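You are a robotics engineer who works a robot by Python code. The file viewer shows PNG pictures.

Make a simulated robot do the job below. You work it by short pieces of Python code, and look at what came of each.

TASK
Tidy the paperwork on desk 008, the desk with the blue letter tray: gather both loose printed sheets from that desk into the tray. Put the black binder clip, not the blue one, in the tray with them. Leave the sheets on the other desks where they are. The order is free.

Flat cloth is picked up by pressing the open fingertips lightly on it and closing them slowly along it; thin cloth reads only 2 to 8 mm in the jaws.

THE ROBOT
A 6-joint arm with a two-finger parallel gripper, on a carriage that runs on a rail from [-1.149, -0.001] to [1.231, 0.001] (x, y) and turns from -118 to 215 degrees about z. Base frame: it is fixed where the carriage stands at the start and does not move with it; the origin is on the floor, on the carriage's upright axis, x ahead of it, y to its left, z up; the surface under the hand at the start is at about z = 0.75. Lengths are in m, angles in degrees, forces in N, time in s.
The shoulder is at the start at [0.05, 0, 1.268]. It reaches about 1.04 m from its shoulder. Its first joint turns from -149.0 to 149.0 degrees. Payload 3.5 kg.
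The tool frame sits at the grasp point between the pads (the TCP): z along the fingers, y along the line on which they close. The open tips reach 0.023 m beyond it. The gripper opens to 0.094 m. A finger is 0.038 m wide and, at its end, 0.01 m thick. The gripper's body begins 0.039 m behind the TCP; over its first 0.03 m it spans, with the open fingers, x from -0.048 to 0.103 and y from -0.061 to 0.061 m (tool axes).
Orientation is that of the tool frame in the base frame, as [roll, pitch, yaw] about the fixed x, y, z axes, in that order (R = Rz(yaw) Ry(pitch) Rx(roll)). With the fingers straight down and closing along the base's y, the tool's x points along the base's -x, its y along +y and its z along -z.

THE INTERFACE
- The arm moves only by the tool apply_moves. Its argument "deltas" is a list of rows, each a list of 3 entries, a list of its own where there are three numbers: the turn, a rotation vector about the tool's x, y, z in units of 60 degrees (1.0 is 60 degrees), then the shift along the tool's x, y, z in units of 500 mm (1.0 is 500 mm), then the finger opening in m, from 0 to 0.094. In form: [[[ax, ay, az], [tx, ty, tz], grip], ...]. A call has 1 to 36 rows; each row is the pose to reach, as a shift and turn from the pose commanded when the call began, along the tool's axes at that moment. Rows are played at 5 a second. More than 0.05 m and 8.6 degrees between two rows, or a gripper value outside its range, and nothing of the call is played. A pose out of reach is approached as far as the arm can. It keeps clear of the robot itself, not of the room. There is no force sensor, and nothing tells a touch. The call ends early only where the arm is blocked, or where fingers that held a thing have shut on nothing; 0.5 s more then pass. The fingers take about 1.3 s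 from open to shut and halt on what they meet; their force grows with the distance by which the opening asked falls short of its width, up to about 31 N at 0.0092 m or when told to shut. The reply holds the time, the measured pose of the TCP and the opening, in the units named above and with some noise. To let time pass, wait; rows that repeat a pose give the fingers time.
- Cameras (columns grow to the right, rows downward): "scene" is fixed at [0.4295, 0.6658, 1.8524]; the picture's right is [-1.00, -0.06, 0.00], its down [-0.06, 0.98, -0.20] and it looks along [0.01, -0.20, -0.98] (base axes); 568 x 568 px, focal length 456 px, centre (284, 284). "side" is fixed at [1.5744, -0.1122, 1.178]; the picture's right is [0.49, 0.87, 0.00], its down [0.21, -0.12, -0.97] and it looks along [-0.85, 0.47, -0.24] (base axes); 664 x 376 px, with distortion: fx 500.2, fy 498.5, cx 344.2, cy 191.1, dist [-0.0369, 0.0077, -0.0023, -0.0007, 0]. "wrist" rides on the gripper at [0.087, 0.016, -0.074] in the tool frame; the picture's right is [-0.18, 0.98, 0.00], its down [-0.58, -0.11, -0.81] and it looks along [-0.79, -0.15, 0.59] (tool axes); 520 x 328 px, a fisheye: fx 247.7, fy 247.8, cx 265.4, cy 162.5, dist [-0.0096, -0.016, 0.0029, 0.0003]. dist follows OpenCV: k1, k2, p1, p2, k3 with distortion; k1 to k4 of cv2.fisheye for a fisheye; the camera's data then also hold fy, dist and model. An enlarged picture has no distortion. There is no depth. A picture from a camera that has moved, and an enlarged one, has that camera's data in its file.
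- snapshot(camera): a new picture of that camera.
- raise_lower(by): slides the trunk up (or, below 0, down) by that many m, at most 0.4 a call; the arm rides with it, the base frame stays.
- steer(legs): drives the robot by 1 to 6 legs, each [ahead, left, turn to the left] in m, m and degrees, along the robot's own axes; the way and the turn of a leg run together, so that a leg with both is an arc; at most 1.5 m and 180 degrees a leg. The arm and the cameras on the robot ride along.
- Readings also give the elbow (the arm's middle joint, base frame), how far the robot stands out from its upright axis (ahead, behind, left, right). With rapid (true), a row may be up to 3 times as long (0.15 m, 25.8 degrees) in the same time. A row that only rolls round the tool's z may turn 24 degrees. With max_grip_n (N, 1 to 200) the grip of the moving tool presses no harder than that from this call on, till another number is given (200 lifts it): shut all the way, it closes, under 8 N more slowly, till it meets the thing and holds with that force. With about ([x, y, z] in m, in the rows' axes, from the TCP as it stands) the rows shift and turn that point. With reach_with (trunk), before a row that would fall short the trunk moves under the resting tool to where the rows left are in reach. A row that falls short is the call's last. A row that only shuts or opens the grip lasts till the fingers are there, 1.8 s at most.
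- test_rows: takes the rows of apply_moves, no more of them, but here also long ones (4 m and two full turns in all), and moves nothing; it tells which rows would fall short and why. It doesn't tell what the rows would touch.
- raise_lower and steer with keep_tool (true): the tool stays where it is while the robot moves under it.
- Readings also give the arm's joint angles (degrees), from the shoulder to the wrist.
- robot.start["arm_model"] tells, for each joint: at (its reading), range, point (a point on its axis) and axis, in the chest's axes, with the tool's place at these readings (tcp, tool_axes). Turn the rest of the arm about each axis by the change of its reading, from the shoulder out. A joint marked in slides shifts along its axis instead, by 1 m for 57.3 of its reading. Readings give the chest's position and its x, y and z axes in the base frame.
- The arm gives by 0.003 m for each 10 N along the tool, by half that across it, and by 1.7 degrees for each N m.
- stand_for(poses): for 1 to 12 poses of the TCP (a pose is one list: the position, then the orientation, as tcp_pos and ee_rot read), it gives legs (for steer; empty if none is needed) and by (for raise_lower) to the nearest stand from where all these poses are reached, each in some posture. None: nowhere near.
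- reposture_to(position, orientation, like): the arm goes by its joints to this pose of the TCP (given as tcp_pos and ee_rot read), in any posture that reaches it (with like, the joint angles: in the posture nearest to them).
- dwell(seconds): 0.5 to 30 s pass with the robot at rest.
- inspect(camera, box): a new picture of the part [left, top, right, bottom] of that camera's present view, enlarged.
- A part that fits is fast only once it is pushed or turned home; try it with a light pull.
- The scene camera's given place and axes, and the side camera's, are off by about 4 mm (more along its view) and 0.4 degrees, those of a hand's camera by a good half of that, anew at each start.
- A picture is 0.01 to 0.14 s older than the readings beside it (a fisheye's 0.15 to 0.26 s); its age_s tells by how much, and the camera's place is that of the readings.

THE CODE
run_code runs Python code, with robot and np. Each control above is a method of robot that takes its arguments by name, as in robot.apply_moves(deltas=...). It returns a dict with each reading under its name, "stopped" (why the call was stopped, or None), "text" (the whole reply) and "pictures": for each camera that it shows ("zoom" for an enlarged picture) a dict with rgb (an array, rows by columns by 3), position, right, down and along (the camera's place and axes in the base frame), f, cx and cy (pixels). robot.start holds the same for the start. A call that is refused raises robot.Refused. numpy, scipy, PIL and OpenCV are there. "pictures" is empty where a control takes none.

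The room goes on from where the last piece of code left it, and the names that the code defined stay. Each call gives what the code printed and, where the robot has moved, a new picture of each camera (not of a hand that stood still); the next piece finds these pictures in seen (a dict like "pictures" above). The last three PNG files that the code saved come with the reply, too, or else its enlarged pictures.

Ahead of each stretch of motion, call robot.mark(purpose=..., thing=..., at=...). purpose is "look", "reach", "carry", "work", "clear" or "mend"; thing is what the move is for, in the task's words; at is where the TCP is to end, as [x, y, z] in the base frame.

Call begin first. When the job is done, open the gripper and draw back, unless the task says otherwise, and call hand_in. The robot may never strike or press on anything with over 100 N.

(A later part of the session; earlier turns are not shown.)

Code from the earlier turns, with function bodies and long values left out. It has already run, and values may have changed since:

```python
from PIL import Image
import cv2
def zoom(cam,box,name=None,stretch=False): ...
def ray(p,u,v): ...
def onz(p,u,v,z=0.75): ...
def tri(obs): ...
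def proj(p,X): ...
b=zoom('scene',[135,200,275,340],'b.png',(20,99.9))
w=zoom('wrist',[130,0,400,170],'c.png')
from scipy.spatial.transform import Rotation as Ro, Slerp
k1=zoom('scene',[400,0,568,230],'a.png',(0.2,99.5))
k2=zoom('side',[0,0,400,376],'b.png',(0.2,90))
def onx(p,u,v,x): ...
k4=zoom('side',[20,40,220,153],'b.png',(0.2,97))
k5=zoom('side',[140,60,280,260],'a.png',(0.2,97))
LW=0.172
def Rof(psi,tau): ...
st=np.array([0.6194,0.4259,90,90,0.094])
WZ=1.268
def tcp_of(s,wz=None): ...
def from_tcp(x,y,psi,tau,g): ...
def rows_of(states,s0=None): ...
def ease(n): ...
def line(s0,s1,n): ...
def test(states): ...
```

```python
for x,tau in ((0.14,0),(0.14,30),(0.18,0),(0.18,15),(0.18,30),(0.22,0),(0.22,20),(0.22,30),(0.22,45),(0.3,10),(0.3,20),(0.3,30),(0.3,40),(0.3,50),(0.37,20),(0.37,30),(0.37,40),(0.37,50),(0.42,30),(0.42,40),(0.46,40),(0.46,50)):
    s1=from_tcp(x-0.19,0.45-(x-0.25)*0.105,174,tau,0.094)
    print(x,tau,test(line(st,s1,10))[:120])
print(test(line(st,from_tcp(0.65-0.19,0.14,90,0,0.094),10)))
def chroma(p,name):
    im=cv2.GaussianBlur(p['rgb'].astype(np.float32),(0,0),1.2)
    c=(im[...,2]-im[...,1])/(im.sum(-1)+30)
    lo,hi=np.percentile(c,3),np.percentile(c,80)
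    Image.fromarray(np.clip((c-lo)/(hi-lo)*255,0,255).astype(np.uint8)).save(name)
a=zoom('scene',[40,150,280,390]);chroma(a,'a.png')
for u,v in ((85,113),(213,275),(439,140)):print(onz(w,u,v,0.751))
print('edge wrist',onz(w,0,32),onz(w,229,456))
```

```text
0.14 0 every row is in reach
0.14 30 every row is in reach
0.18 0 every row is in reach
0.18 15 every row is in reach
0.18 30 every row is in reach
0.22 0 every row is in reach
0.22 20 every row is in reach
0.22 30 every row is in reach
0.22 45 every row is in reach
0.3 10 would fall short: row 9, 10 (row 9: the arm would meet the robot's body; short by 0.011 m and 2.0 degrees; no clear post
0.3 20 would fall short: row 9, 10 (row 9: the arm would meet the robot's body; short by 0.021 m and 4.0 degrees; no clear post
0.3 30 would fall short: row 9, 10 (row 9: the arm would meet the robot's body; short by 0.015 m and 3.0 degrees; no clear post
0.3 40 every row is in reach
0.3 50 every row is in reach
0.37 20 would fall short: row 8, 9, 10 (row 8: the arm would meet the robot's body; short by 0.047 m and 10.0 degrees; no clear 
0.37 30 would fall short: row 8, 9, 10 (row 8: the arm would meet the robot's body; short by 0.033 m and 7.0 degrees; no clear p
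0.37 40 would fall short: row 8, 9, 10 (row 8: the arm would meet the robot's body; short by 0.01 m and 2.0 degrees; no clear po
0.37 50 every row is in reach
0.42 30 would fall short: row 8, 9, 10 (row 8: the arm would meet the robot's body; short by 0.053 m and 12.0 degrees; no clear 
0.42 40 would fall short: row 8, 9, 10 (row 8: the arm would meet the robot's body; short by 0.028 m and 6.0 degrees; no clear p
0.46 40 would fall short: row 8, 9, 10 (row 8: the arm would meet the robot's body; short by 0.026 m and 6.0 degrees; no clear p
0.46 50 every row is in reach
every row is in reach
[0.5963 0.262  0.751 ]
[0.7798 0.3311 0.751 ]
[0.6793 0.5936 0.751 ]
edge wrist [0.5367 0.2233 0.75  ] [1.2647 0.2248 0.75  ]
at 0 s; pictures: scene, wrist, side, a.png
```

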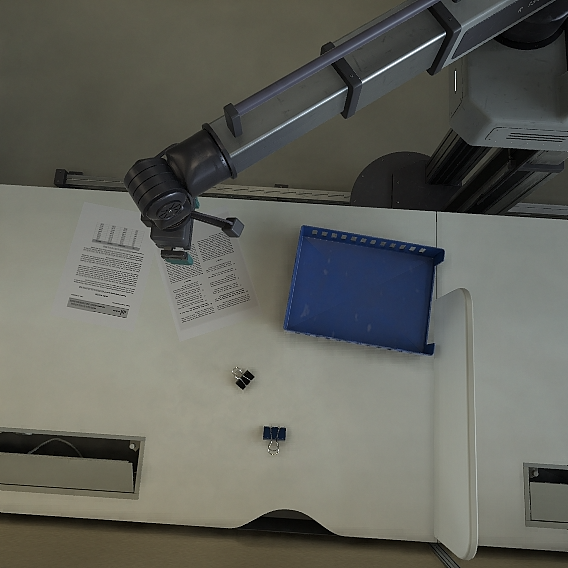

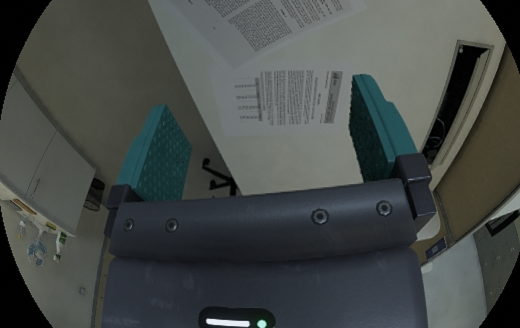

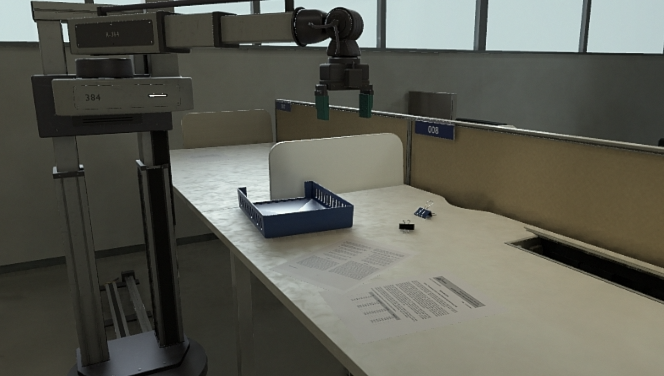

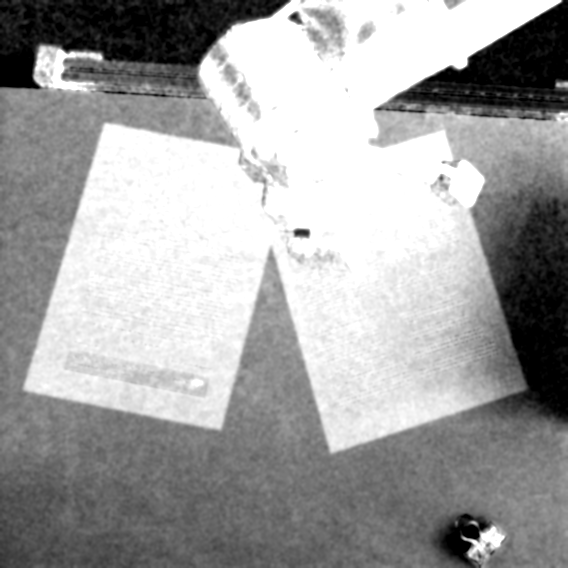

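```python
A1,A4,A3=[onz(a,*q,0.751) for q in ((104,123),(23,390),(221,430))]
B1,B4,B3=[onz(a,*q,0.751) for q in ((444,130),(528,389),(331,453))]
def ang(v):return np.degrees(np.arctan2(v[1],v[0]))
print(A1,A4,A3,ang(A4-A1),ang(A3-A4)-90,np.linalg.norm(A4-A1),np.linalg.norm(A3-A4))
print(B1,B4,B3,ang(B4-B1),ang(B3-B4)+90,np.linalg.norm(B4-B1),np.linalg.norm(B3-B4))
Bc=(B1+B3)/2;Bpsi=ang(B4-B1);Ac=(A1+A3)/2;Apsi=ang(A4-A1)
def uv(psi):return np.array([np.cos(np.radians(psi)),np.sin(np.radians(psi)),0])
Bp=Bc-0.0185*uv(Bpsi);print(Bc,Bp)
def show(r):
    print({k:r[k] for k in ('stopped','time','tcp_pos','ee_rot','grip_width','joint angles','chest position','stands out','trunk travel left (down, up)') if k in r})
def go(states,**kw):
    global st
    r=robot.apply_moves(deltas=rows_of(states),**kw);st=np.array(states[-1]);show(r);print(' wanted',tcp_of(st));return r
def lift(by):
    global WZ
    r=robot.raise_lower(by=float(by));WZ+=by;show(r);print(' wanted',tcp_of(st));return r
robot.mark(purpose='reach',thing='the printed sheet nearer the tray',at=[float(Bp[0]),float(Bp[1]),0.773])
r=robot.steer(legs=[[0.19,0,0]],keep_tool=True);print(r['text'])
if r['stopped'] is None and np.linalg.norm(np.array(r['tcp_pos'])-tcp_of(st))<0.006:
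    st[:2]=r['tcp_pos'][:2]
    r1=go(line(st,np.array([Bp[0],Bp[1],Bpsi,90,0.08]),4))
    r2=lift(-0.295)
```

```text
[0.9692 0.2597 0.751 ] [1.0083 0.5538 0.751 ] [0.7997 0.5817 0.751 ] 82.43536375447653 82.38637314527949 0.2967015700981864 0.2104591153686823
[0.6011 0.2442 0.751 ] [0.4899 0.5197 0.751 ] [0.685  0.5978 0.751 ] 111.98266772673306 111.81656555531123 0.297051145197316 0.21016113070562287
[0.6431 0.421  0.751 ] [0.65   0.4038 0.751 ]
time: 4.4
tcp_pos: [0.6213, 0.4251, 1.0958]
ee_rot: [180.0, 0.0, 179.9]
grip_width: 0.0939
joint angles: [-48.3, 0.0, 4.0, 5.8, 0.0, -90.0, 48.3]
elbow: [0.5536, 0.3518, 1.2681]
trunk travel left (down, up): [-0.793, 0.177]
robot x, y, heading: [0.1908, -0.0015, -0.0]
stands out: [1.25, 1.55, 0.487, 0.219]
chest position: [0.1913, -0.0006, 1.2674]
chest axes: [[1.0, -0.0015, 0.0003], [0.0015, 1.0, 0.0], [-0.0003, 0.0, 1.0]]
{'stopped': None, 'time': 5.6, 'tcp_pos': [0.6502, 0.4048, 1.0952], 'ee_rot': [179.8, -0.2, -158.2], 'grip_width': 0.0794, 'joint angles': [-44.7, 0.0, 4.1, 5.9, 0.2, -90.0, 22.8], 'chest position': [0.1916, -0.0006, 1.2674], 'stands out': [1.25, 1.55, 0.462, 0.218], 'trunk travel left (down, up)': [-0.793, 0.177]}
 wanted [0.65   0.4038 1.096 ]
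{'stopped': None, 'time': 9.4, 'tcp_pos': [0.6506, 0.404, 0.8004], 'ee_rot': [179.8, -0.1, -158.4], 'grip_width': 0.0794, 'joint angles': [-44.7, 0.0, 4.1, 5.9, 0.2, -90.0, 23.0], 'chest position': [0.1916, -0.0006, 0.9722], 'stands out': [1.25, 1.55, 0.462, 0.218], 'trunk travel left (down, up)': [-0.498, 0.472]}
 wanted [0.65   0.4038 0.801 ]
at 9 s; pictures: scene, wrist, side
```

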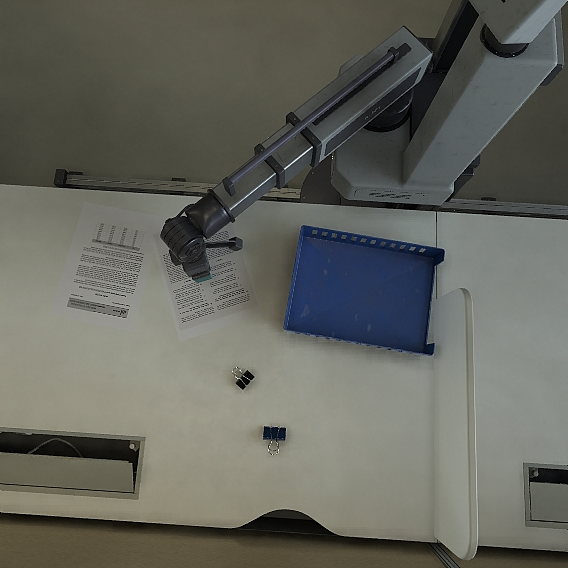

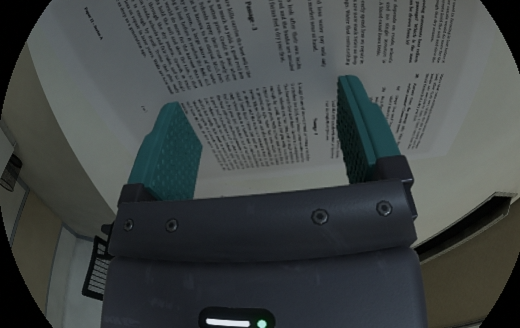

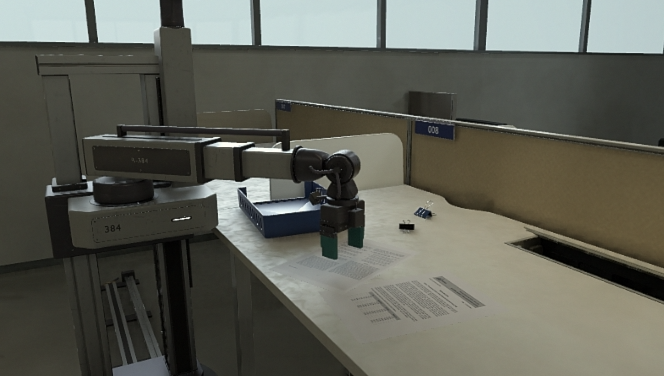

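```python
s1=zoom('side',[295,215,405,295],'a.png',(0.2,99.9))
s2=zoom('scene',[320,140,470,240],'b.png',(0.2,99.9))
w1=zoom('wrist',[70,0,460,215],'c.png')
s3=zoom('side',[170,180,270,250])
print({k:v for k,v in w1.items() if k!='rgb'},w1['rgb'].shape)
# match wrist pictures at two heights
sift=cv2.SIFT_create(contrastThreshold=0.01)
def match(p,q,ratio=0.8):
    g1=cv2.cvtColor(p['rgb'],cv2.COLOR_RGB2GRAY);g2=cv2.cvtColor(q['rgb'],cv2.COLOR_RGB2GRAY)
    k1,d1=sift.detectAndCompute(g1,None);k2,d2=sift.detectAndCompute(g2,None)
    m=[x for x,y in cv2.BFMatcher().knnMatch(d1,d2,k=2) if x.distance<ratio*y.distance]
    return np.array([k1[x.queryIdx].pt for x in m]),np.array([k2[x.trainIdx].pt for x in m])
def ortho(p,x0,x1,y0,y1,z,res=0.0005):
    xs=np.arange(x0,x1,res);ys=np.arange(y1,y0,-res)
    X,Y=np.meshgrid(xs,ys);Q=np.stack([X,Y,np.full_like(X,z)],-1)-p['position']
    c=np.stack([Q@p['right'],Q@p['down'],Q@p['along']],-1)
    U=p['f']*c[...,0]/c[...,2]+p['cx'];V=p['f']*c[...,1]/c[...,2]+p['cy'];U[c[...,2]<=0]=-10
    return cv2.remap(p['rgb'],U.astype(np.float32),V.astype(np.float32),cv2.INTER_CUBIC)
o1=ortho(b,0.48,0.82,0.24,0.6,0.751);o2=ortho(w1,0.48,0.82,0.24,0.6,0.751);o3=ortho(w,0.48,0.82,0.24,0.6,0.751)
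for nm,o,p in (('low',o2,w1),('high',o3,w)):
    P,Q=match({'rgb':o},{'rgb':o1},0.85)
    M,inl=cv2.estimateAffinePartial2D(P,Q,ransacReprojThreshold=3)
    sc=np.hypot(M[0,0],M[0,1]);print(nm,inl.sum(),len(P),sc,'paper z',p['position'][2]-(p['position'][2]-0.751)*sc,(Q-P)[inl[:,0]>0].mean(0)*0.5)
R=Rof(st[2],90);T=np.array([0.6504,0.4042,0.8004])
for sx in(-1,1):
    for sy in (-0.05,-0.04,0.04,0.05):print(sx,sy,proj(s1,T+R@np.array([sx*0.019,sy,0.023])))
```

```text
{'position': array([0.5623, 0.3861, 0.8747]), 'right': array([-0.1922,  0.9813,  0.0025]), 'down': array([0.583 , 0.1121, 0.8047]), 'along': array([ 0.7894,  0.1561, -0.5937]), 'f': 193.3, 'cx': 260.9, 'cy': 341.0, 'age_s': 0.208} (520, 520, 3)
low 242 613 1.0125313272548722 paper z 0.7494498748185723 [ 3.4006 -3.4046]
high 347 919 1.0066433730413338 paper z 0.7482237344060266 [ 3.8773 -3.0697]
-1 -0.05 [269.1848 211.7209]
-1 -0.04 [282.9832 205.4429]
-1 0.04 [386.7897 158.2131]
-1 0.05 [398.9972 152.659 ]
1 -0.05 [206.8716 192.7865]
1 -0.04 [220.8076 186.7697]
1 0.04 [325.7816 141.4477]
1 0.05 [338.1416 136.1113]
at 9 s; pictures: a.png, b.png, c.png
```

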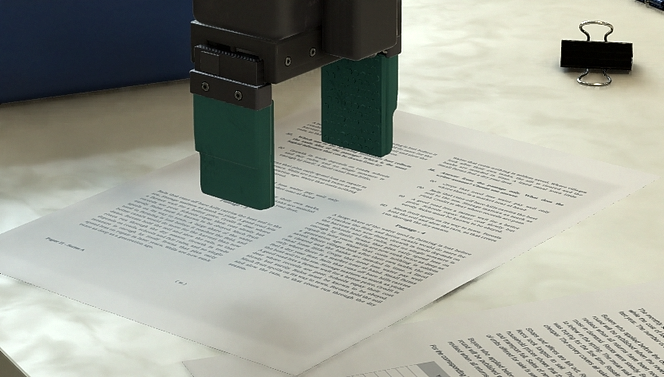

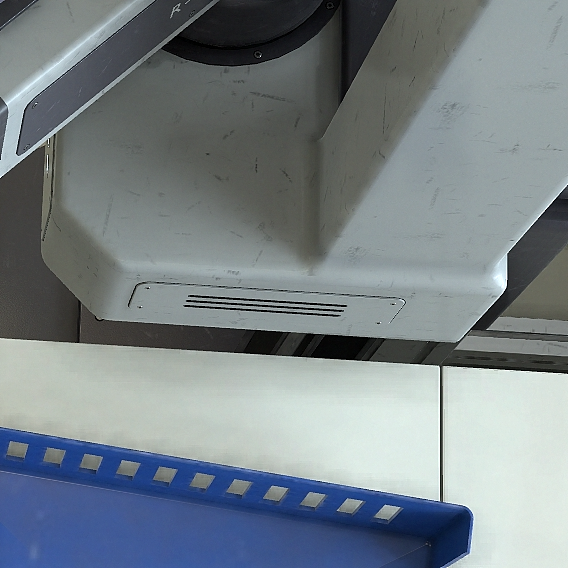

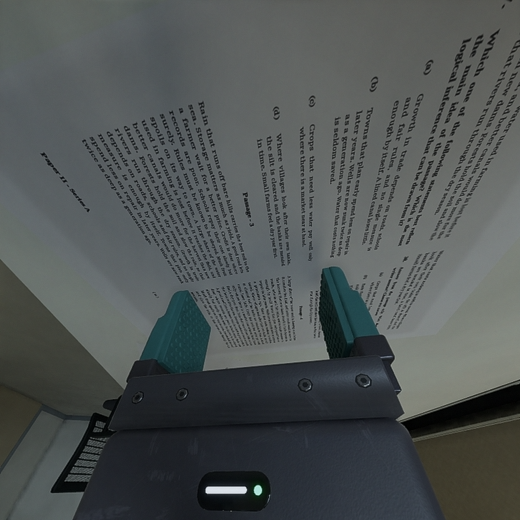

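```python
print(onz(s2,100,319,0.772),onz(s2,455,341,0.772),onz(s2,100,344),onz(s2,440,365))
WZ=0.9724
r=lift(-0.0284)
s1=zoom('side',[295,215,405,295],'a.png',(0.2,99.9))
```

```text
[0.3007 0.2181 0.772 ] [0.0653 0.2186 0.772 ] [0.2975 0.2269 0.75  ] [0.0681 0.2273 0.75  ]
{'stopped': 'the arm was blocked; the commanded pose is now the measured one', 'time': 10.7, 'tcp_pos': [0.6492, 0.4038, 0.7737], 'ee_rot': [179.9, 0.0, -158.4], 'grip_width': 0.0794, 'joint angles': [-44.8, 0.0, 4.1, 5.9, 0.0, -90.0, 23.1], 'chest position': [0.1904, -0.0004, 0.9458], 'stands out': [1.25, 1.55, 0.462, 0.218], 'trunk travel left (down, up)': [-0.471, 0.499]}
 wanted [0.65   0.4038 0.772 ]
at 11 s; pictures: scene, wrist, side, a.png
```

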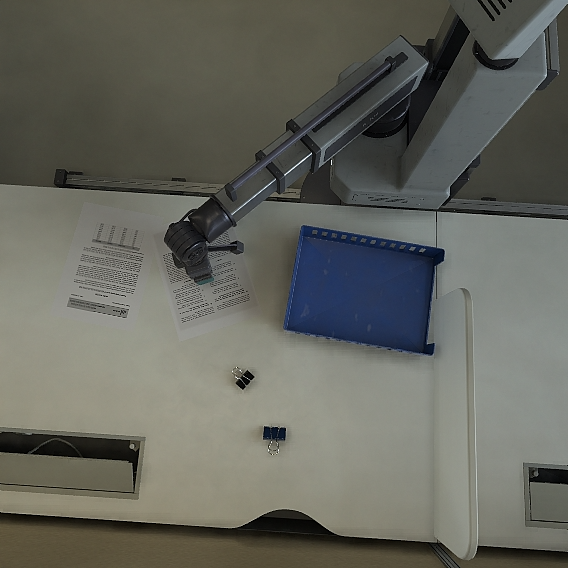

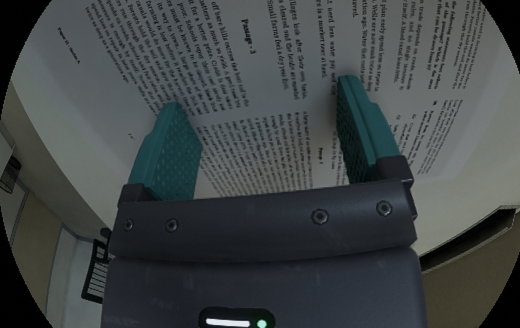

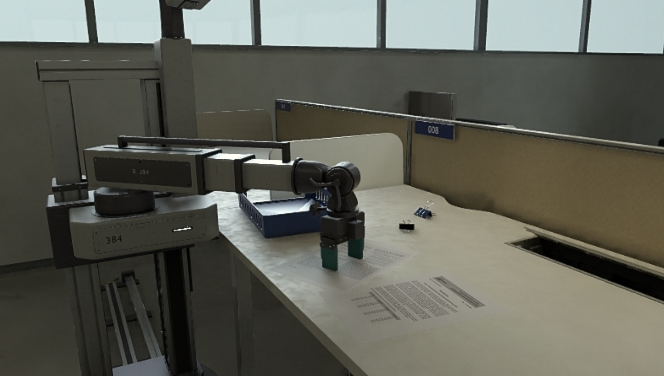

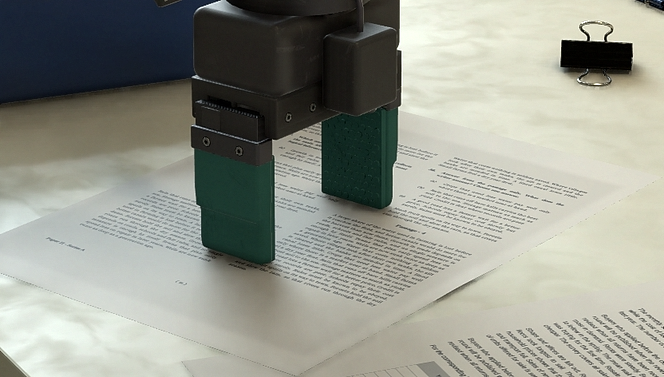

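```python
WZ=0.9457;st=np.array([0.6496,0.4038,111.7,90,0.08])
robot.mark(purpose='work',thing='slide the printed sheet over the desk edge',at=[0.652,0.3125,0.7737])
goalB=np.array([0.652,0.3125,89.8,90,0.08])
w0=zoom('wrist',[150,0,380,150])
r=go(line(st,st+(goalB-st)*0.25,4))
w1=zoom('wrist',[150,0,380,150])
P,Q=match(w0,w1,0.7);print(len(P),np.percentile(np.linalg.norm(Q-P,axis=1),[25,50,75]))
a=zoom('scene',[40,130,280,370]);chroma(a,'a.png')
```

```text
{'stopped': None, 'time': 11.8, 'tcp_pos': [0.6498, 0.382, 0.7746], 'ee_rot': [180.0, 0.0, -163.9], 'grip_width': 0.0794, 'joint angles': [-43.1, 0.0, 3.7, 5.5, 0.0, -90.0, 26.9], 'chest position': [0.1903, -0.0004, 0.9457], 'stands out': [1.25, 1.55, 0.439, 0.219], 'trunk travel left (down, up)': [-0.471, 0.499]}
 wanted [0.6502 0.381  0.7737]
2012 [6.6473 7.2428 8.4828]
at 12 s; pictures: scene, wrist, side, a.png
```

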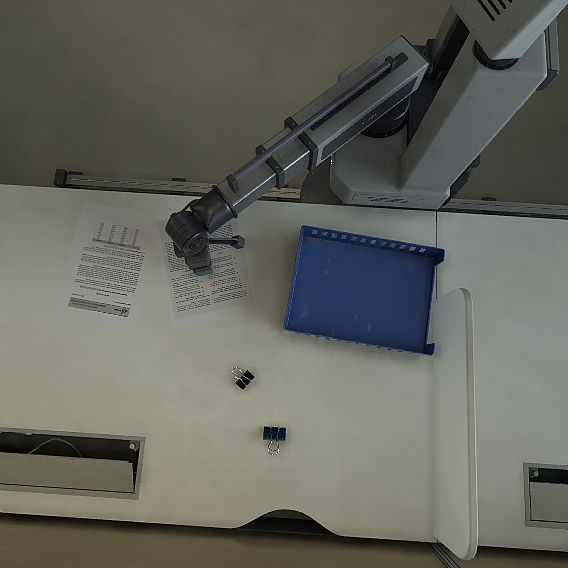

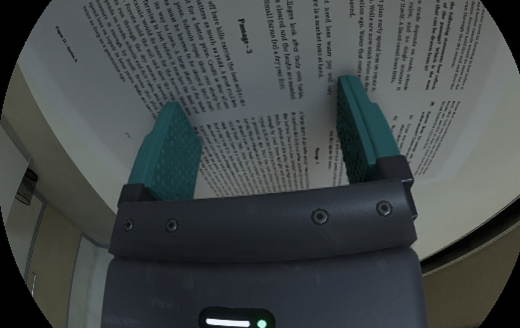

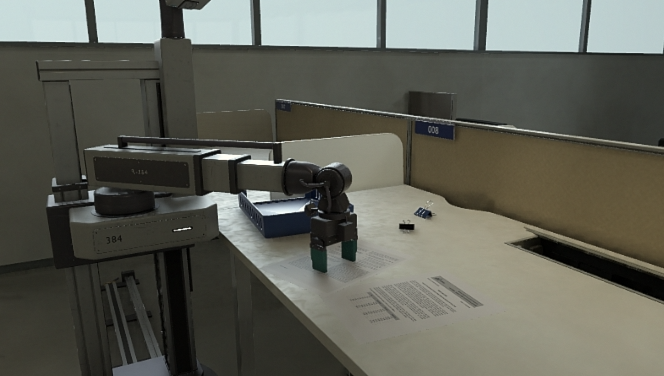

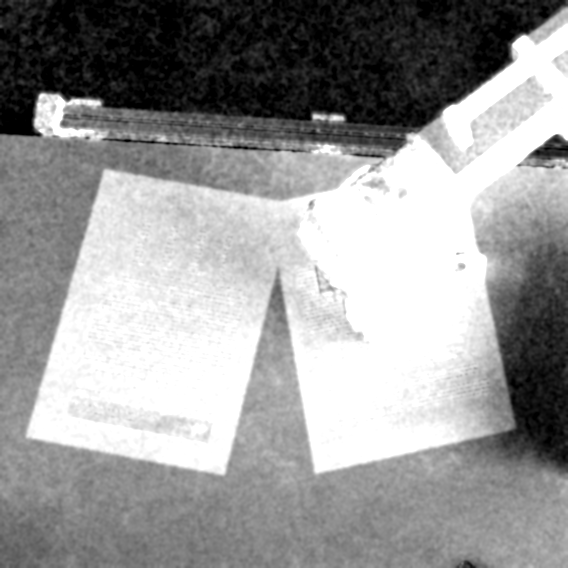

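```python
r=go(line(st,goalB,9))
w2=zoom('wrist',[150,0,380,150])
P,Q=match(w0,w2,0.7);print(len(P),np.percentile(np.linalg.norm(Q-P,axis=1),[25,50,75]))
a=zoom('scene',[40,130,280,370]);chroma(a,'a.png')
s1=zoom('side',[230,220,420,330],'b.png',(0.2,99.9))
```

```text
{'stopped': None, 'time': 13.8, 'tcp_pos': [0.6521, 0.3121, 0.7742], 'ee_rot': [-180.0, 0.1, 180.0], 'grip_width': 0.0794, 'joint angles': [-37.4, 0.0, 2.5, 4.2, 0.0, -90.0, 37.3], 'chest position': [0.1902, -0.0004, 0.9457], 'stands out': [1.25, 1.55, 0.367, 0.218], 'trunk travel left (down, up)': [-0.471, 0.499]}
 wanted [0.652  0.3125 0.7737]
1975 [ 8.4431  9.5814 10.6214]
at 14 s; pictures: scene, wrist, side, a.png, b.png
```

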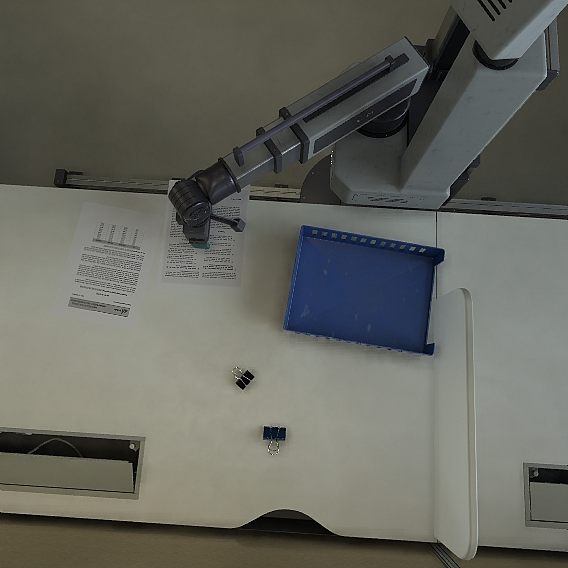

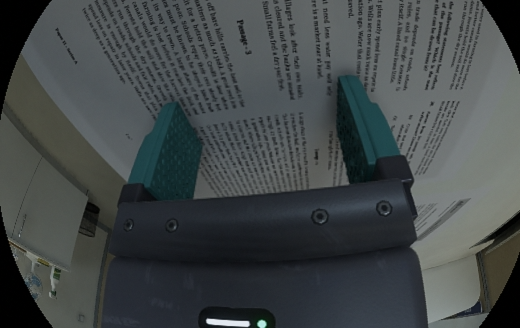

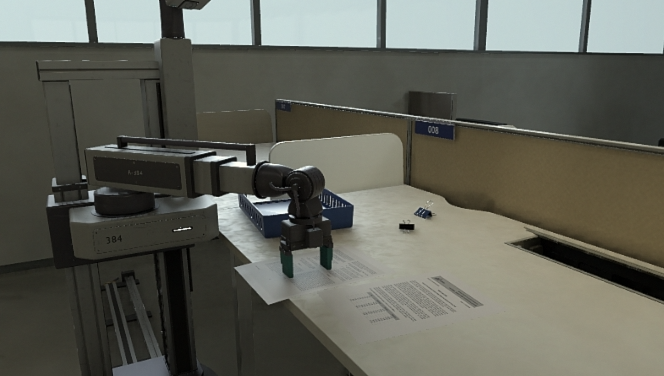

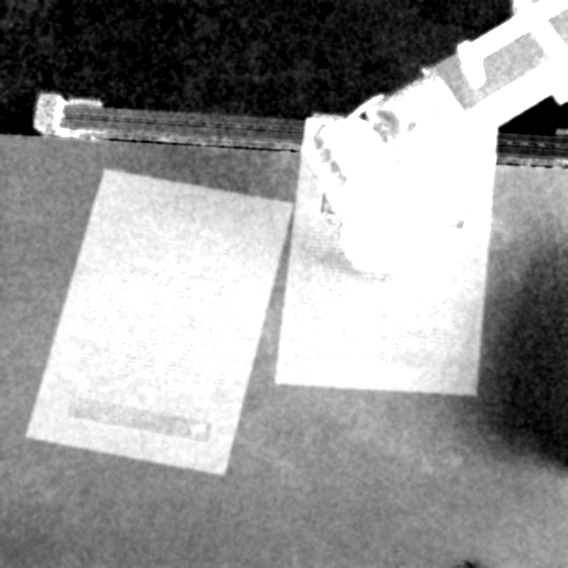

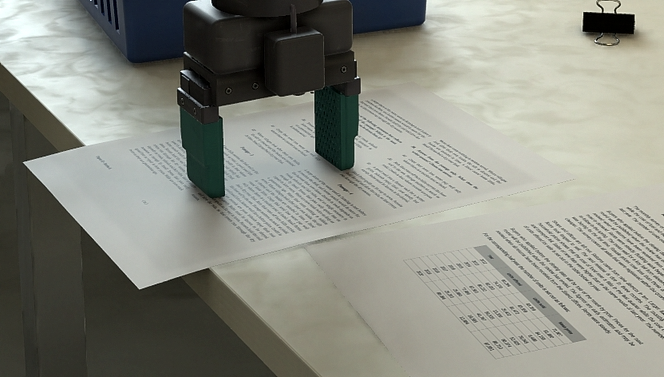

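```python
bias=np.array([0.0034,0.0034,0])
q3,q4,q2=[onz(a,*q,0.751)-bias for q in ((276,383),(477,395),(306,117))];print(q3,q4,q2,ang(q3-q4))
print(onz(s1,24,162,0.750),onz(s1,139,290,0.750),onz(s1,208,267,0.750))
robot.mark(purpose='reach',thing='the overhanging edge of the printed sheet',at=[0.648,0.194,0.751])
r=lift(0.02)
pre=from_tcp(0.648,0.14,90,0,0.05)
path=line(st,pre,18);print(test(path))
if test(path).startswith('every'): r=go(path)
```

```text
[0.7519 0.4772 0.751 ] [0.5424 0.4765 0.751 ] [0.7546 0.1807 0.751 ] 0.18917918778162038
[0.5549 0.1783 0.75  ] [0.7627 0.1789 0.75  ] [0.7551 0.223  0.75  ]
{'stopped': None, 'time': 14.7, 'tcp_pos': [0.6512, 0.3127, 0.7922], 'ee_rot': [-180.0, 0.1, 180.0], 'grip_width': 0.0794, 'joint angles': [-37.3, 0.0, 2.4, 4.2, 0.0, -90.0, 37.3], 'chest position': [0.1915, 0.0001, 0.965], 'stands out': [1.25, 1.55, 0.367, 0.219], 'trunk travel left (down, up)': [-0.491, 0.479]}
 wanted [0.652  0.3125 0.7937]
every row is in reach
{'stopped': None, 'time': 18.8, 'tcp_pos': [0.6481, 0.1386, 0.9655], 'ee_rot': [90.2, -0.1, -179.9], 'grip_width': 0.0501, 'joint angles': [4.5, 0.0, 0.2, 0.3, 89.8, -94.7, 0.1], 'chest position': [0.1903, -0.0007, 0.9661], 'stands out': [1.25, 1.55, 0.289, 0.219], 'trunk travel left (down, up)': [-0.491, 0.479]}
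 wanted [0.648  0.14   0.9657]
at 19 s; pictures: scene, wrist, side
```

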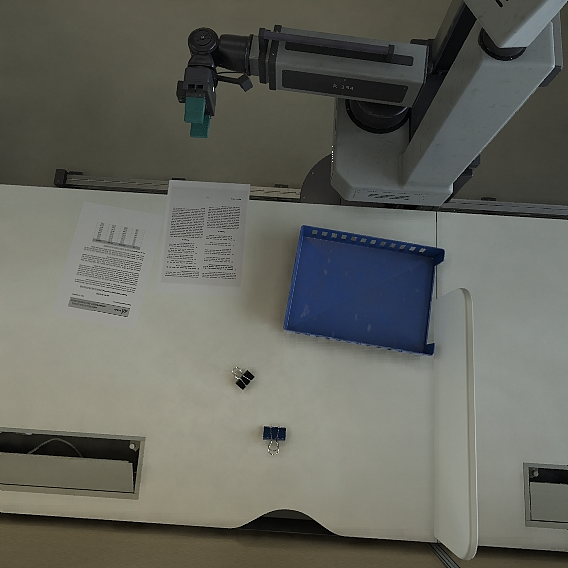

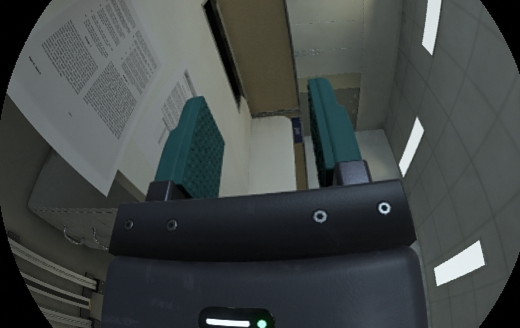

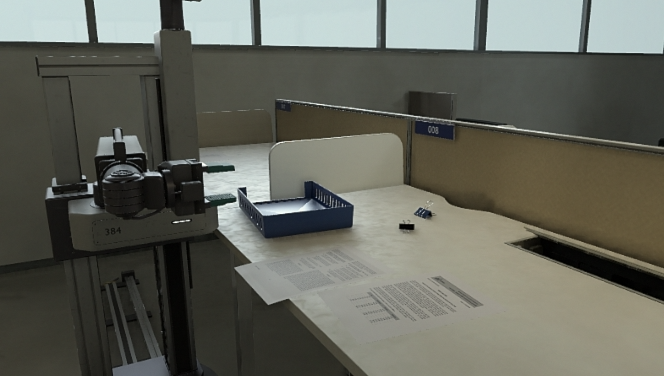

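```python
k5=zoom('side',[100,0,300,260],'a.png',(0.2,90))
k6=zoom('scene',[320,0,568,230],'b.png',(0.2,99.9))
for X in ([0.16,0.2235,0.85],[0.16,0.2235,1.0],[0.16,0.2235,1.3],[0.1,0.289,1.4],[0.3,0.2235,0.76],[0.3,0.2235,0.85]):print(X,proj(k5,X))
```

```text
[0.16, 0.2235, 0.85] [307.1454 269.0351]
[0.16, 0.2235, 1.0] [302.1063 194.4596]
[0.16, 0.2235, 1.3] [291.2149  33.275 ]
[0.1, 0.289, 1.4] [314.5465 -16.9829]
[0.3, 0.2235, 0.76] [329.263  330.7429]
[0.3, 0.2235, 0.85] [326.4091 284.1848]
at 19 s; pictures: a.png, b.png
```

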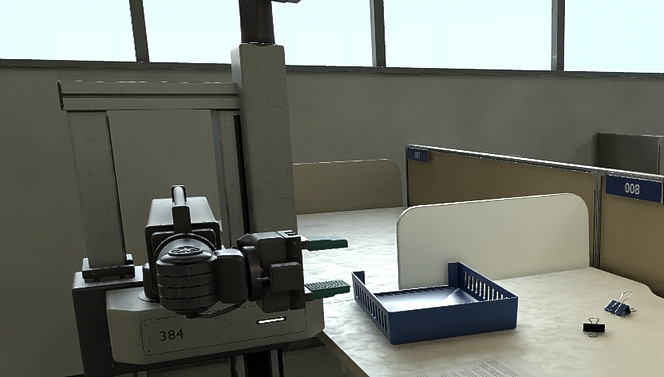

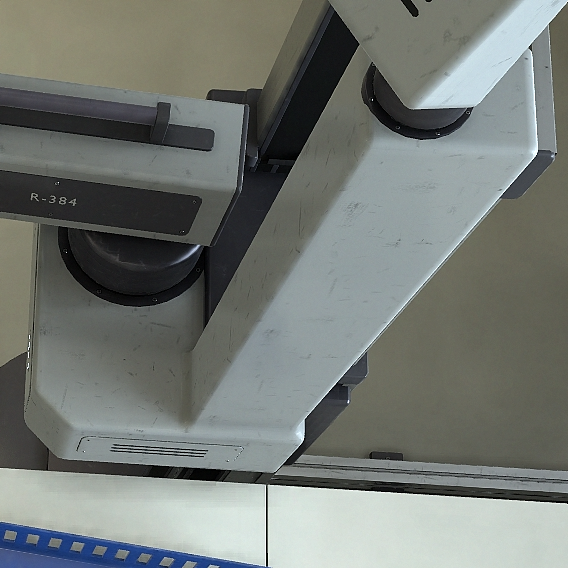

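```python
r=lift(0.7505-WZ)
s1=zoom('side',[160,200,350,340],'b.png',(0.2,99.9))
```

```text
{'stopped': None, 'time': 21.6, 'tcp_pos': [0.6485, 0.1394, 0.75], 'ee_rot': [90.1, -0.2, -179.9], 'grip_width': 0.0501, 'joint angles': [4.5, 0.0, 0.2, 0.3, 89.9, -94.7, 0.1], 'chest position': [0.191, -0.0001, 0.7503], 'stands out': [1.25, 1.55, 0.289, 0.219], 'trunk travel left (down, up)': [-0.275, 0.695]}
 wanted [0.648  0.14   0.7505]
at 22 s; pictures: scene, wrist, side, b.png
```

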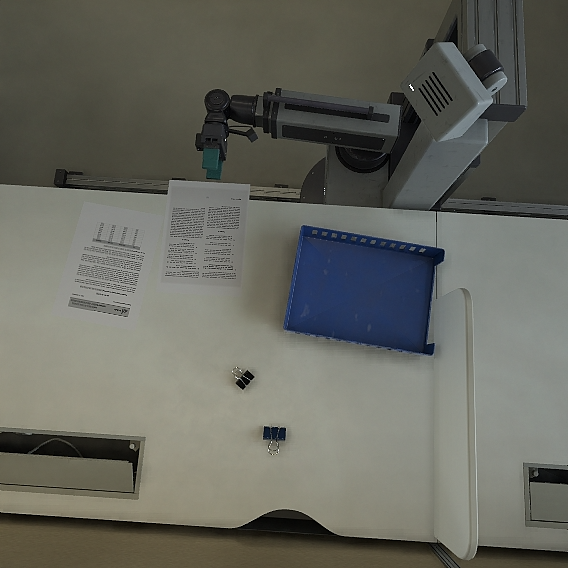

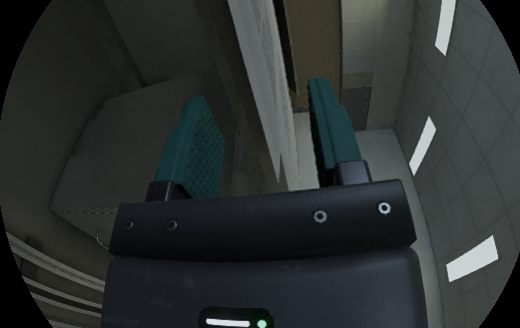

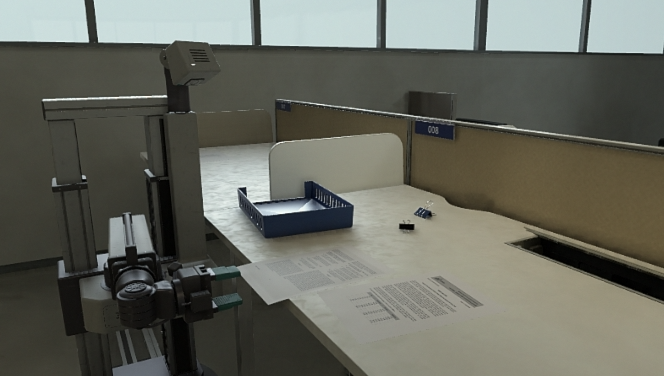

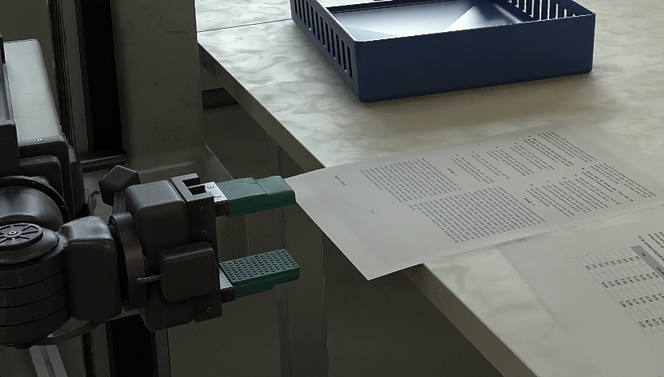

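```python
gB=from_tcp(0.648,0.194,90,0,0.03)
path=line(st,gB,5);cl=gB.copy();cl[4]=0
r=go(path+[cl])
s1=zoom('side',[160,200,350,340],'b.png',(0.2,99.9))
s2=zoom('scene',[140,150,290,300],'a.png',(0.2,99.9))
```

```text
{'stopped': None, 'time': 23.9, 'tcp_pos': [0.6486, 0.1943, 0.7503], 'ee_rot': [90.1, -0.1, -179.7], 'grip_width': 0.0017, 'joint angles': [-3.2, 0.0, 0.2, 0.3, 89.8, -87.1, 0.1], 'chest position': [0.1909, -0.0001, 0.7508], 'stands out': [1.25, 1.55, 0.289, 0.218], 'trunk travel left (down, up)': [-0.275, 0.695]}
 wanted [0.648  0.194  0.7505]
at 24 s; pictures: scene, wrist, side, b.png, a.png
```

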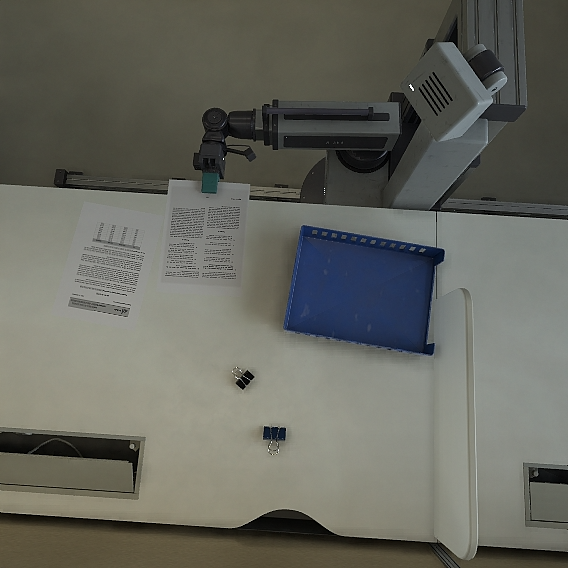

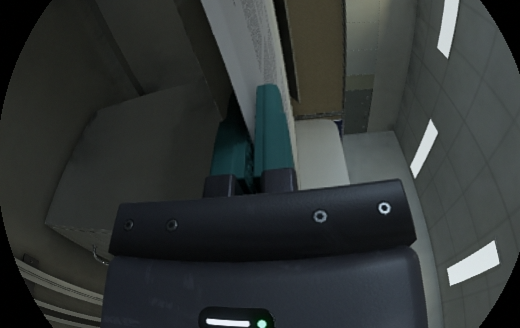

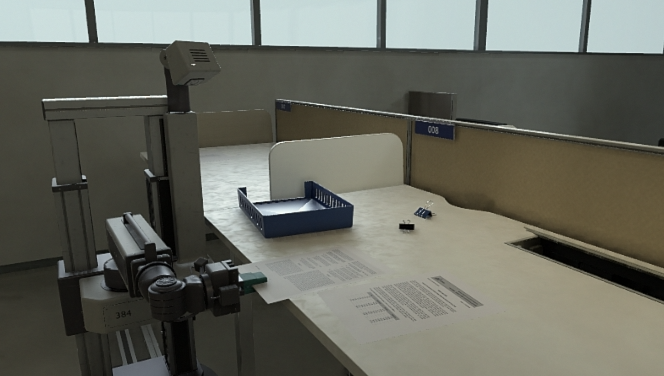

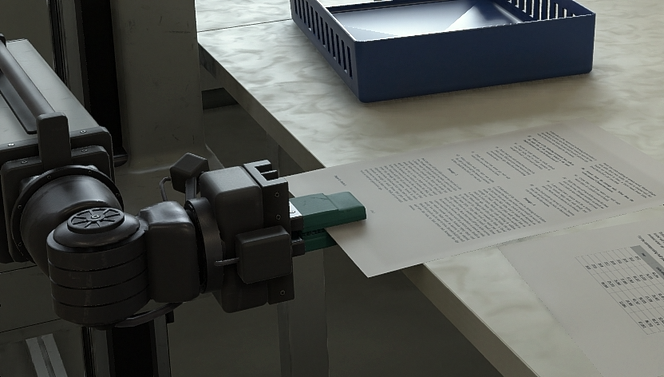

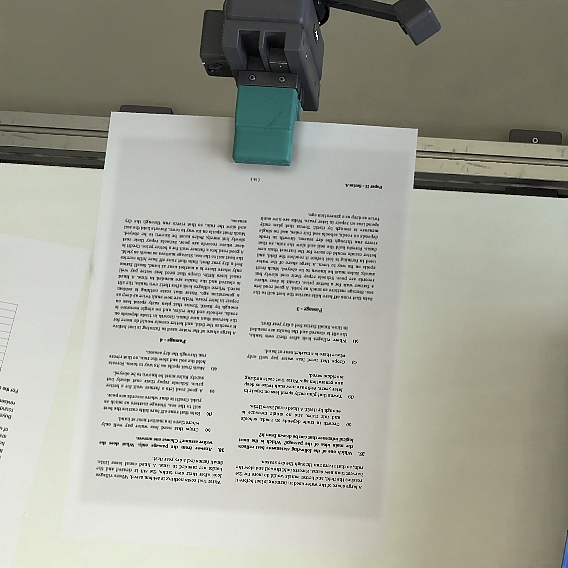

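```python
robot.mark(purpose='carry',thing='the printed sheet, into the blue letter tray',at=[0.36,0.436,0.82])
r=lift(0.28)
s1=zoom('side',[170,70,420,310],'b.png',(0.2,99))
s2=zoom('scene',[90,80,290,280],'a.png',(0.2,99.9))
```

```text
{'stopped': None, 'time': 27.4, 'tcp_pos': [0.6479, 0.1932, 1.0304], 'ee_rot': [90.1, 0.0, -179.8], 'grip_width': 0.0017, 'joint angles': [-3.2, 0.0, 0.2, 0.3, 89.9, -87.1, 0.1], 'chest position': [0.1912, 0.0004, 1.0304], 'stands out': [1.25, 1.55, 0.289, 0.218], 'trunk travel left (down, up)': [-0.555, 0.415]}
 wanted [0.648  0.194  1.0305]
at 28 s; pictures: scene, wrist, side, b.png, a.png
```

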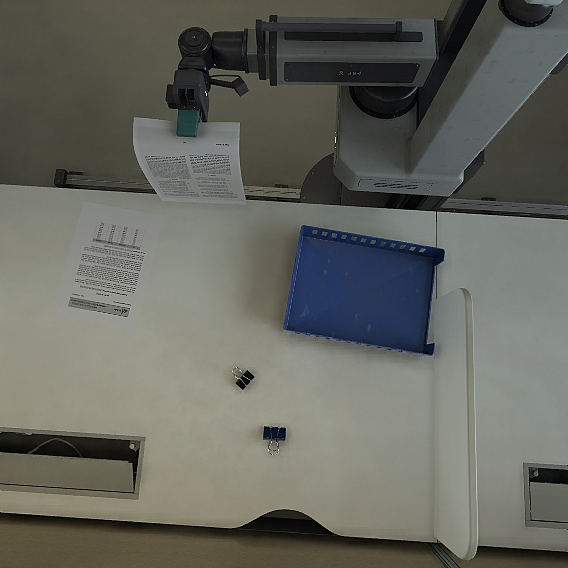

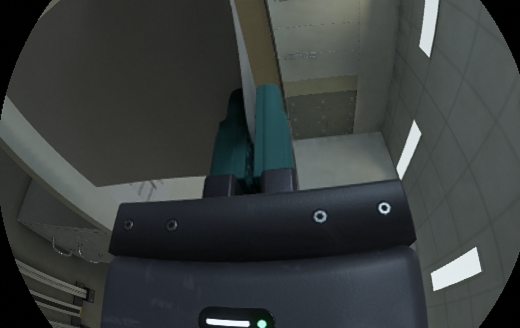

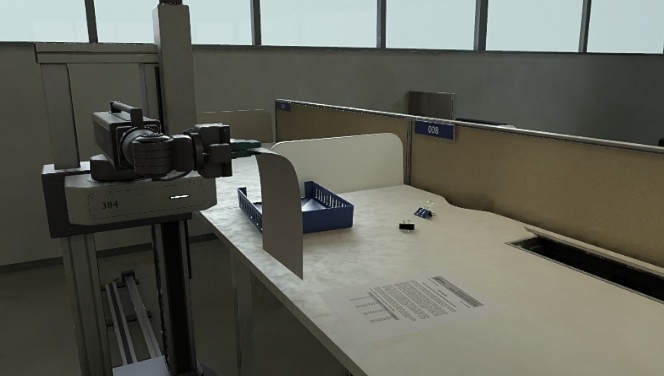

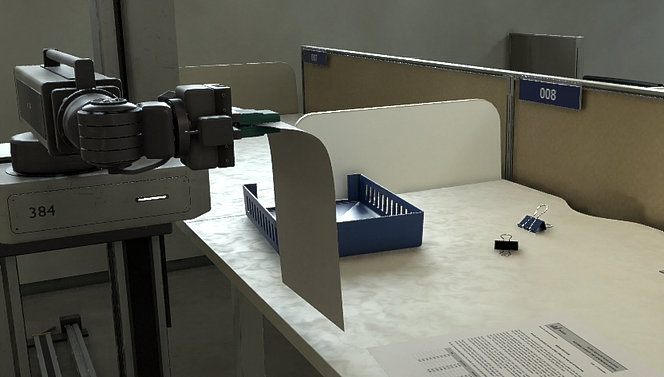

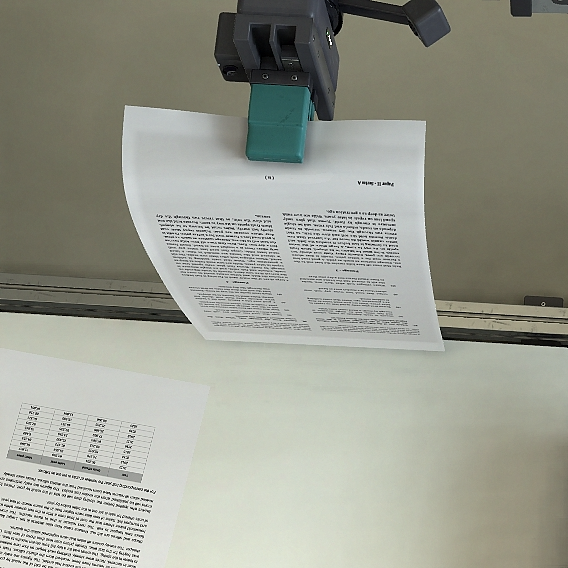

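```python
print(tri([(s2,205,339),(s1,344,332)]),tri([(s2,445,351),(s1,283,282)]))
print(tri([(s2,125,106),(s1,247,126)]))
for q in ((344,332),(339,260),(334,190),(328,155),(318,138),(295,128)):print(onx(s1,*q,0.755))
from scipy.optimize import minimize
def droop(L,c,tau,n=30):
    ds=L/n
    def E(th):
        d=np.diff(np.r_[np.radians(tau),th]);wgt=np.r_[2,np.ones(n-1)]
        z=-(np.cumsum(np.sin(th))-0.5*np.sin(th))*ds
        return 1e3*(0.5*c**3*np.sum(wgt*d*d)/ds+np.sum(z)*ds)
    th=minimize(E,np.full(n,1.0),method='L-BFGS-B').x
    return np.sum(np.cos(th))*ds,np.sum(np.sin(th))*ds,np.degrees(th[-1])
for L in (0.26,0.275):
  for c_ in (0.06,0.07,0.08,0.09):print(L,c_,np.round(droop(L,c_,0),3),np.round(droop(L,c_,-10),3),np.round(droop(L,c_,15),3))
```

```text
(array([0.7609, 0.2507, 0.7798]), [0.00026853636669150777, 0.0002685363666916267]) (array([0.5501, 0.2482, 0.7767]), [0.0007939993151472964, 0.0007939993151474228])
(array([0.7546, 0.1613, 1.035 ]), [0.018818204801605856, 0.01881820480160588])
[0.755 0.253 0.777]
[0.755  0.2485 0.8717]
[0.755  0.2441 0.9592]
[0.755  0.2376 1.0018]
[0.755  0.2257 1.0228]
[0.755  0.1983 1.0366]
0.26 0.06 [ 0.047  0.242 89.272] [ 0.051  0.238 89.173] [ 0.04   0.248 89.397]
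0.26 0.07 [ 0.063  0.237 87.586] [ 0.068  0.231 87.275] [ 0.053  0.244 88.027]
0.26 0.08 [ 0.081  0.23  84.481] [ 0.089  0.223 83.773] [ 0.069  0.239 85.478]
0.26 0.09 [ 0.103  0.222 79.937] [ 0.112  0.213 78.65 ] [ 0.088  0.233 81.776]
0.275 0.06 [ 0.045  0.258 89.555] [ 0.049  0.254 89.487] [ 0.038  0.263 89.644]
0.275 0.07 [ 0.059  0.253 88.39 ] [ 0.065  0.248 88.179] [ 0.051  0.259 88.681]
0.275 0.08 [ 0.077  0.247 86.018] [ 0.084  0.24  85.513] [ 0.066  0.255 86.743]
0.275 0.09 [ 0.097  0.239 82.318] [ 0.106  0.231 81.345] [ 0.083  0.25  83.738]
at 28 s; pictures: none, as the robot has not moved
```

```python
TC=np.array([0.2495,0.449,0]);TPSI=173.8;tu=uv(TPSI);tv=uv(TPSI-90)
def tray(P):return np.array([(P-TC)@tu,(P-TC)@tv,P[2]])
def shape(h,tau,th0,L=0.262,c=0.052):
    n=len(th0);ds=L/n
    def E(th):
        d=np.diff(np.r_[np.radians(tau),th]);wgt=np.r_[2,np.ones(n-1)]
        zz=h-np.cumsum(np.sin(th))*ds
        return 1e4*(0.5*c**3*np.sum(wgt*d*d)/ds+np.sum(zz+0.5*np.sin(th)*ds)*ds+100*np.sum(np.minimum(zz,0)**2))
    th=minimize(E,th0,method='BFGS').x
    return th,np.sum(np.cos(th))*ds,h-np.sum(np.sin(th))*ds
WL=0.978;th=np.zeros(26);tab=[]
for tau in list(range(72,9,-4))+list(range(10,-20,-2)):
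    h=WL-0.195*np.sin(np.radians(tau))-0.753
    th,D,ze=shape(h,tau,th);tab.append((tau,h,D,ze,np.degrees(th[-1]),0.1485-D-0.195*np.cos(np.radians(tau))))
tab=np.array(tab);print(tab)
SH=np.array([0.241,0.0])
def polar_path(s0,s1,n,tau_fn=None,bulge=0):
    v0=s0[:2]-SH;v1=s1[:2]-SH;r0,r1=np.linalg.norm(v0),np.linalg.norm(v1);a0,a1=ang(v0),ang(v1);out=[]
    for i in range(1,n+1):
        t=i/n;u=t**3*(10-15*t+6*t*t)
        s=s0+(s1-s0)*u;s[:2]=SH+(r0+(r1-r0)*u+bulge*np.sin(np.pi*u))*uv(a0+(a1-a0)*u)[:2]
        if tau_fn:s[3]=tau_fn(t)
        out.append(s)
    return out
def sm(t):t=np.clip(t,0,1);return t*t*(3-2*t)
def tstate(xi,lat,tau,g,psi=TPSI):
    p=TC+xi*tu+lat*tv;return np.array([p[0],p[1],psi,tau,g])
over=tstate(-0.085,0,-18,0)
path=polar_path(st,over,24,lambda t:-18*sm(t/0.36))
print(test(path))
if test(path).startswith('every'):
    r=go(path)
    s1=zoom('side',[200,70,420,260],'b.png',(0.2,99))
    s2=zoom('scene',[270,180,480,390],'a.png',(0.2,99.9))
```

```text
[[ 72.       0.0395   0.2452  -0.      -0.0769  -0.157 ]
 [ 68.       0.0442   0.2439  -0.      -0.0769  -0.1684]
 [ 64.       0.0497   0.2421  -0.      -0.0769  -0.179 ]
 [ 60.       0.0561   0.2397  -0.      -0.0769  -0.1887]
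 [ 56.       0.0633   0.2368  -0.      -0.0769  -0.1974]
 [ 52.       0.0713   0.2332  -0.      -0.077   -0.2047]
 [ 48.       0.0801   0.2288  -0.      -0.0772  -0.2108]
 [ 44.       0.0895   0.2235  -0.      -0.0772  -0.2153]
 [ 40.       0.0997   0.2173  -0.      -0.0758  -0.2182]
 [ 36.       0.1104   0.21    -0.      -0.0718  -0.2193]
 [ 32.       0.1217   0.2017  -0.      -0.0666  -0.2186]
 [ 28.       0.1335   0.1923  -0.      -0.0746  -0.216 ]
 [ 24.       0.1457   0.1818  -0.      -0.1393  -0.2114]
 [ 20.       0.1583   0.1703  -0.      -0.318   -0.205 ]
 [ 16.       0.1713   0.1579  -0.0001  -0.4508  -0.1968]
 [ 12.       0.1845   0.1454  -0.0003   1.0855  -0.1877]
 [ 10.       0.1911   0.1406  -0.0003   5.159   -0.1841]
 [  8.       0.1979   0.1361  -0.0003  10.9688  -0.1807]
 [  6.       0.2046   0.1308  -0.0003  17.2251  -0.1762]
 [  4.       0.2114   0.1245  -0.0003  24.0381  -0.1705]
 [  2.       0.2182   0.1169  -0.0003  31.5836  -0.1633]
 [  0.       0.225    0.1077  -0.0003  40.1694  -0.1542]
 [ -2.       0.2318   0.0957  -0.0003  50.4291  -0.1421]
 [ -4.       0.2386   0.0786  -0.0003  64.1704  -0.1246]
 [ -6.       0.2454   0.0408  -0.0001  89.4612  -0.0862]
 [ -8.       0.2521   0.0384   0.0063  89.816   -0.083 ]
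 [-10.       0.2589   0.0391   0.0137  89.8117  -0.0826]
 [-12.       0.2655   0.0397   0.021   89.8073  -0.0819]
 [-14.       0.2722   0.0403   0.0283  89.8029  -0.081 ]
 [-16.       0.2787   0.0408   0.0356  89.7986  -0.0798]
 [-18.       0.2853   0.0414   0.0428  89.7941  -0.0784]]
every row is in reach
{'stopped': None, 'time': 33.9, 'tcp_pos': [0.1732, 0.4582, 1.0835], 'ee_rot': [72.0, 0.2, -96.4], 'grip_width': 0.0017, 'joint angles': [-78.0, 0.0, 1.4, 1.5, 108.1, -95.4, 1.5], 'chest position': [0.1913, 0.0004, 1.0299], 'stands out': [1.25, 1.55, 0.501, 0.219], 'trunk travel left (down, up)': [-0.555, 0.415]}
 wanted [0.1714 0.4575 1.0837]
at 34 s; pictures: scene, wrist, side, b.png, a.png
```

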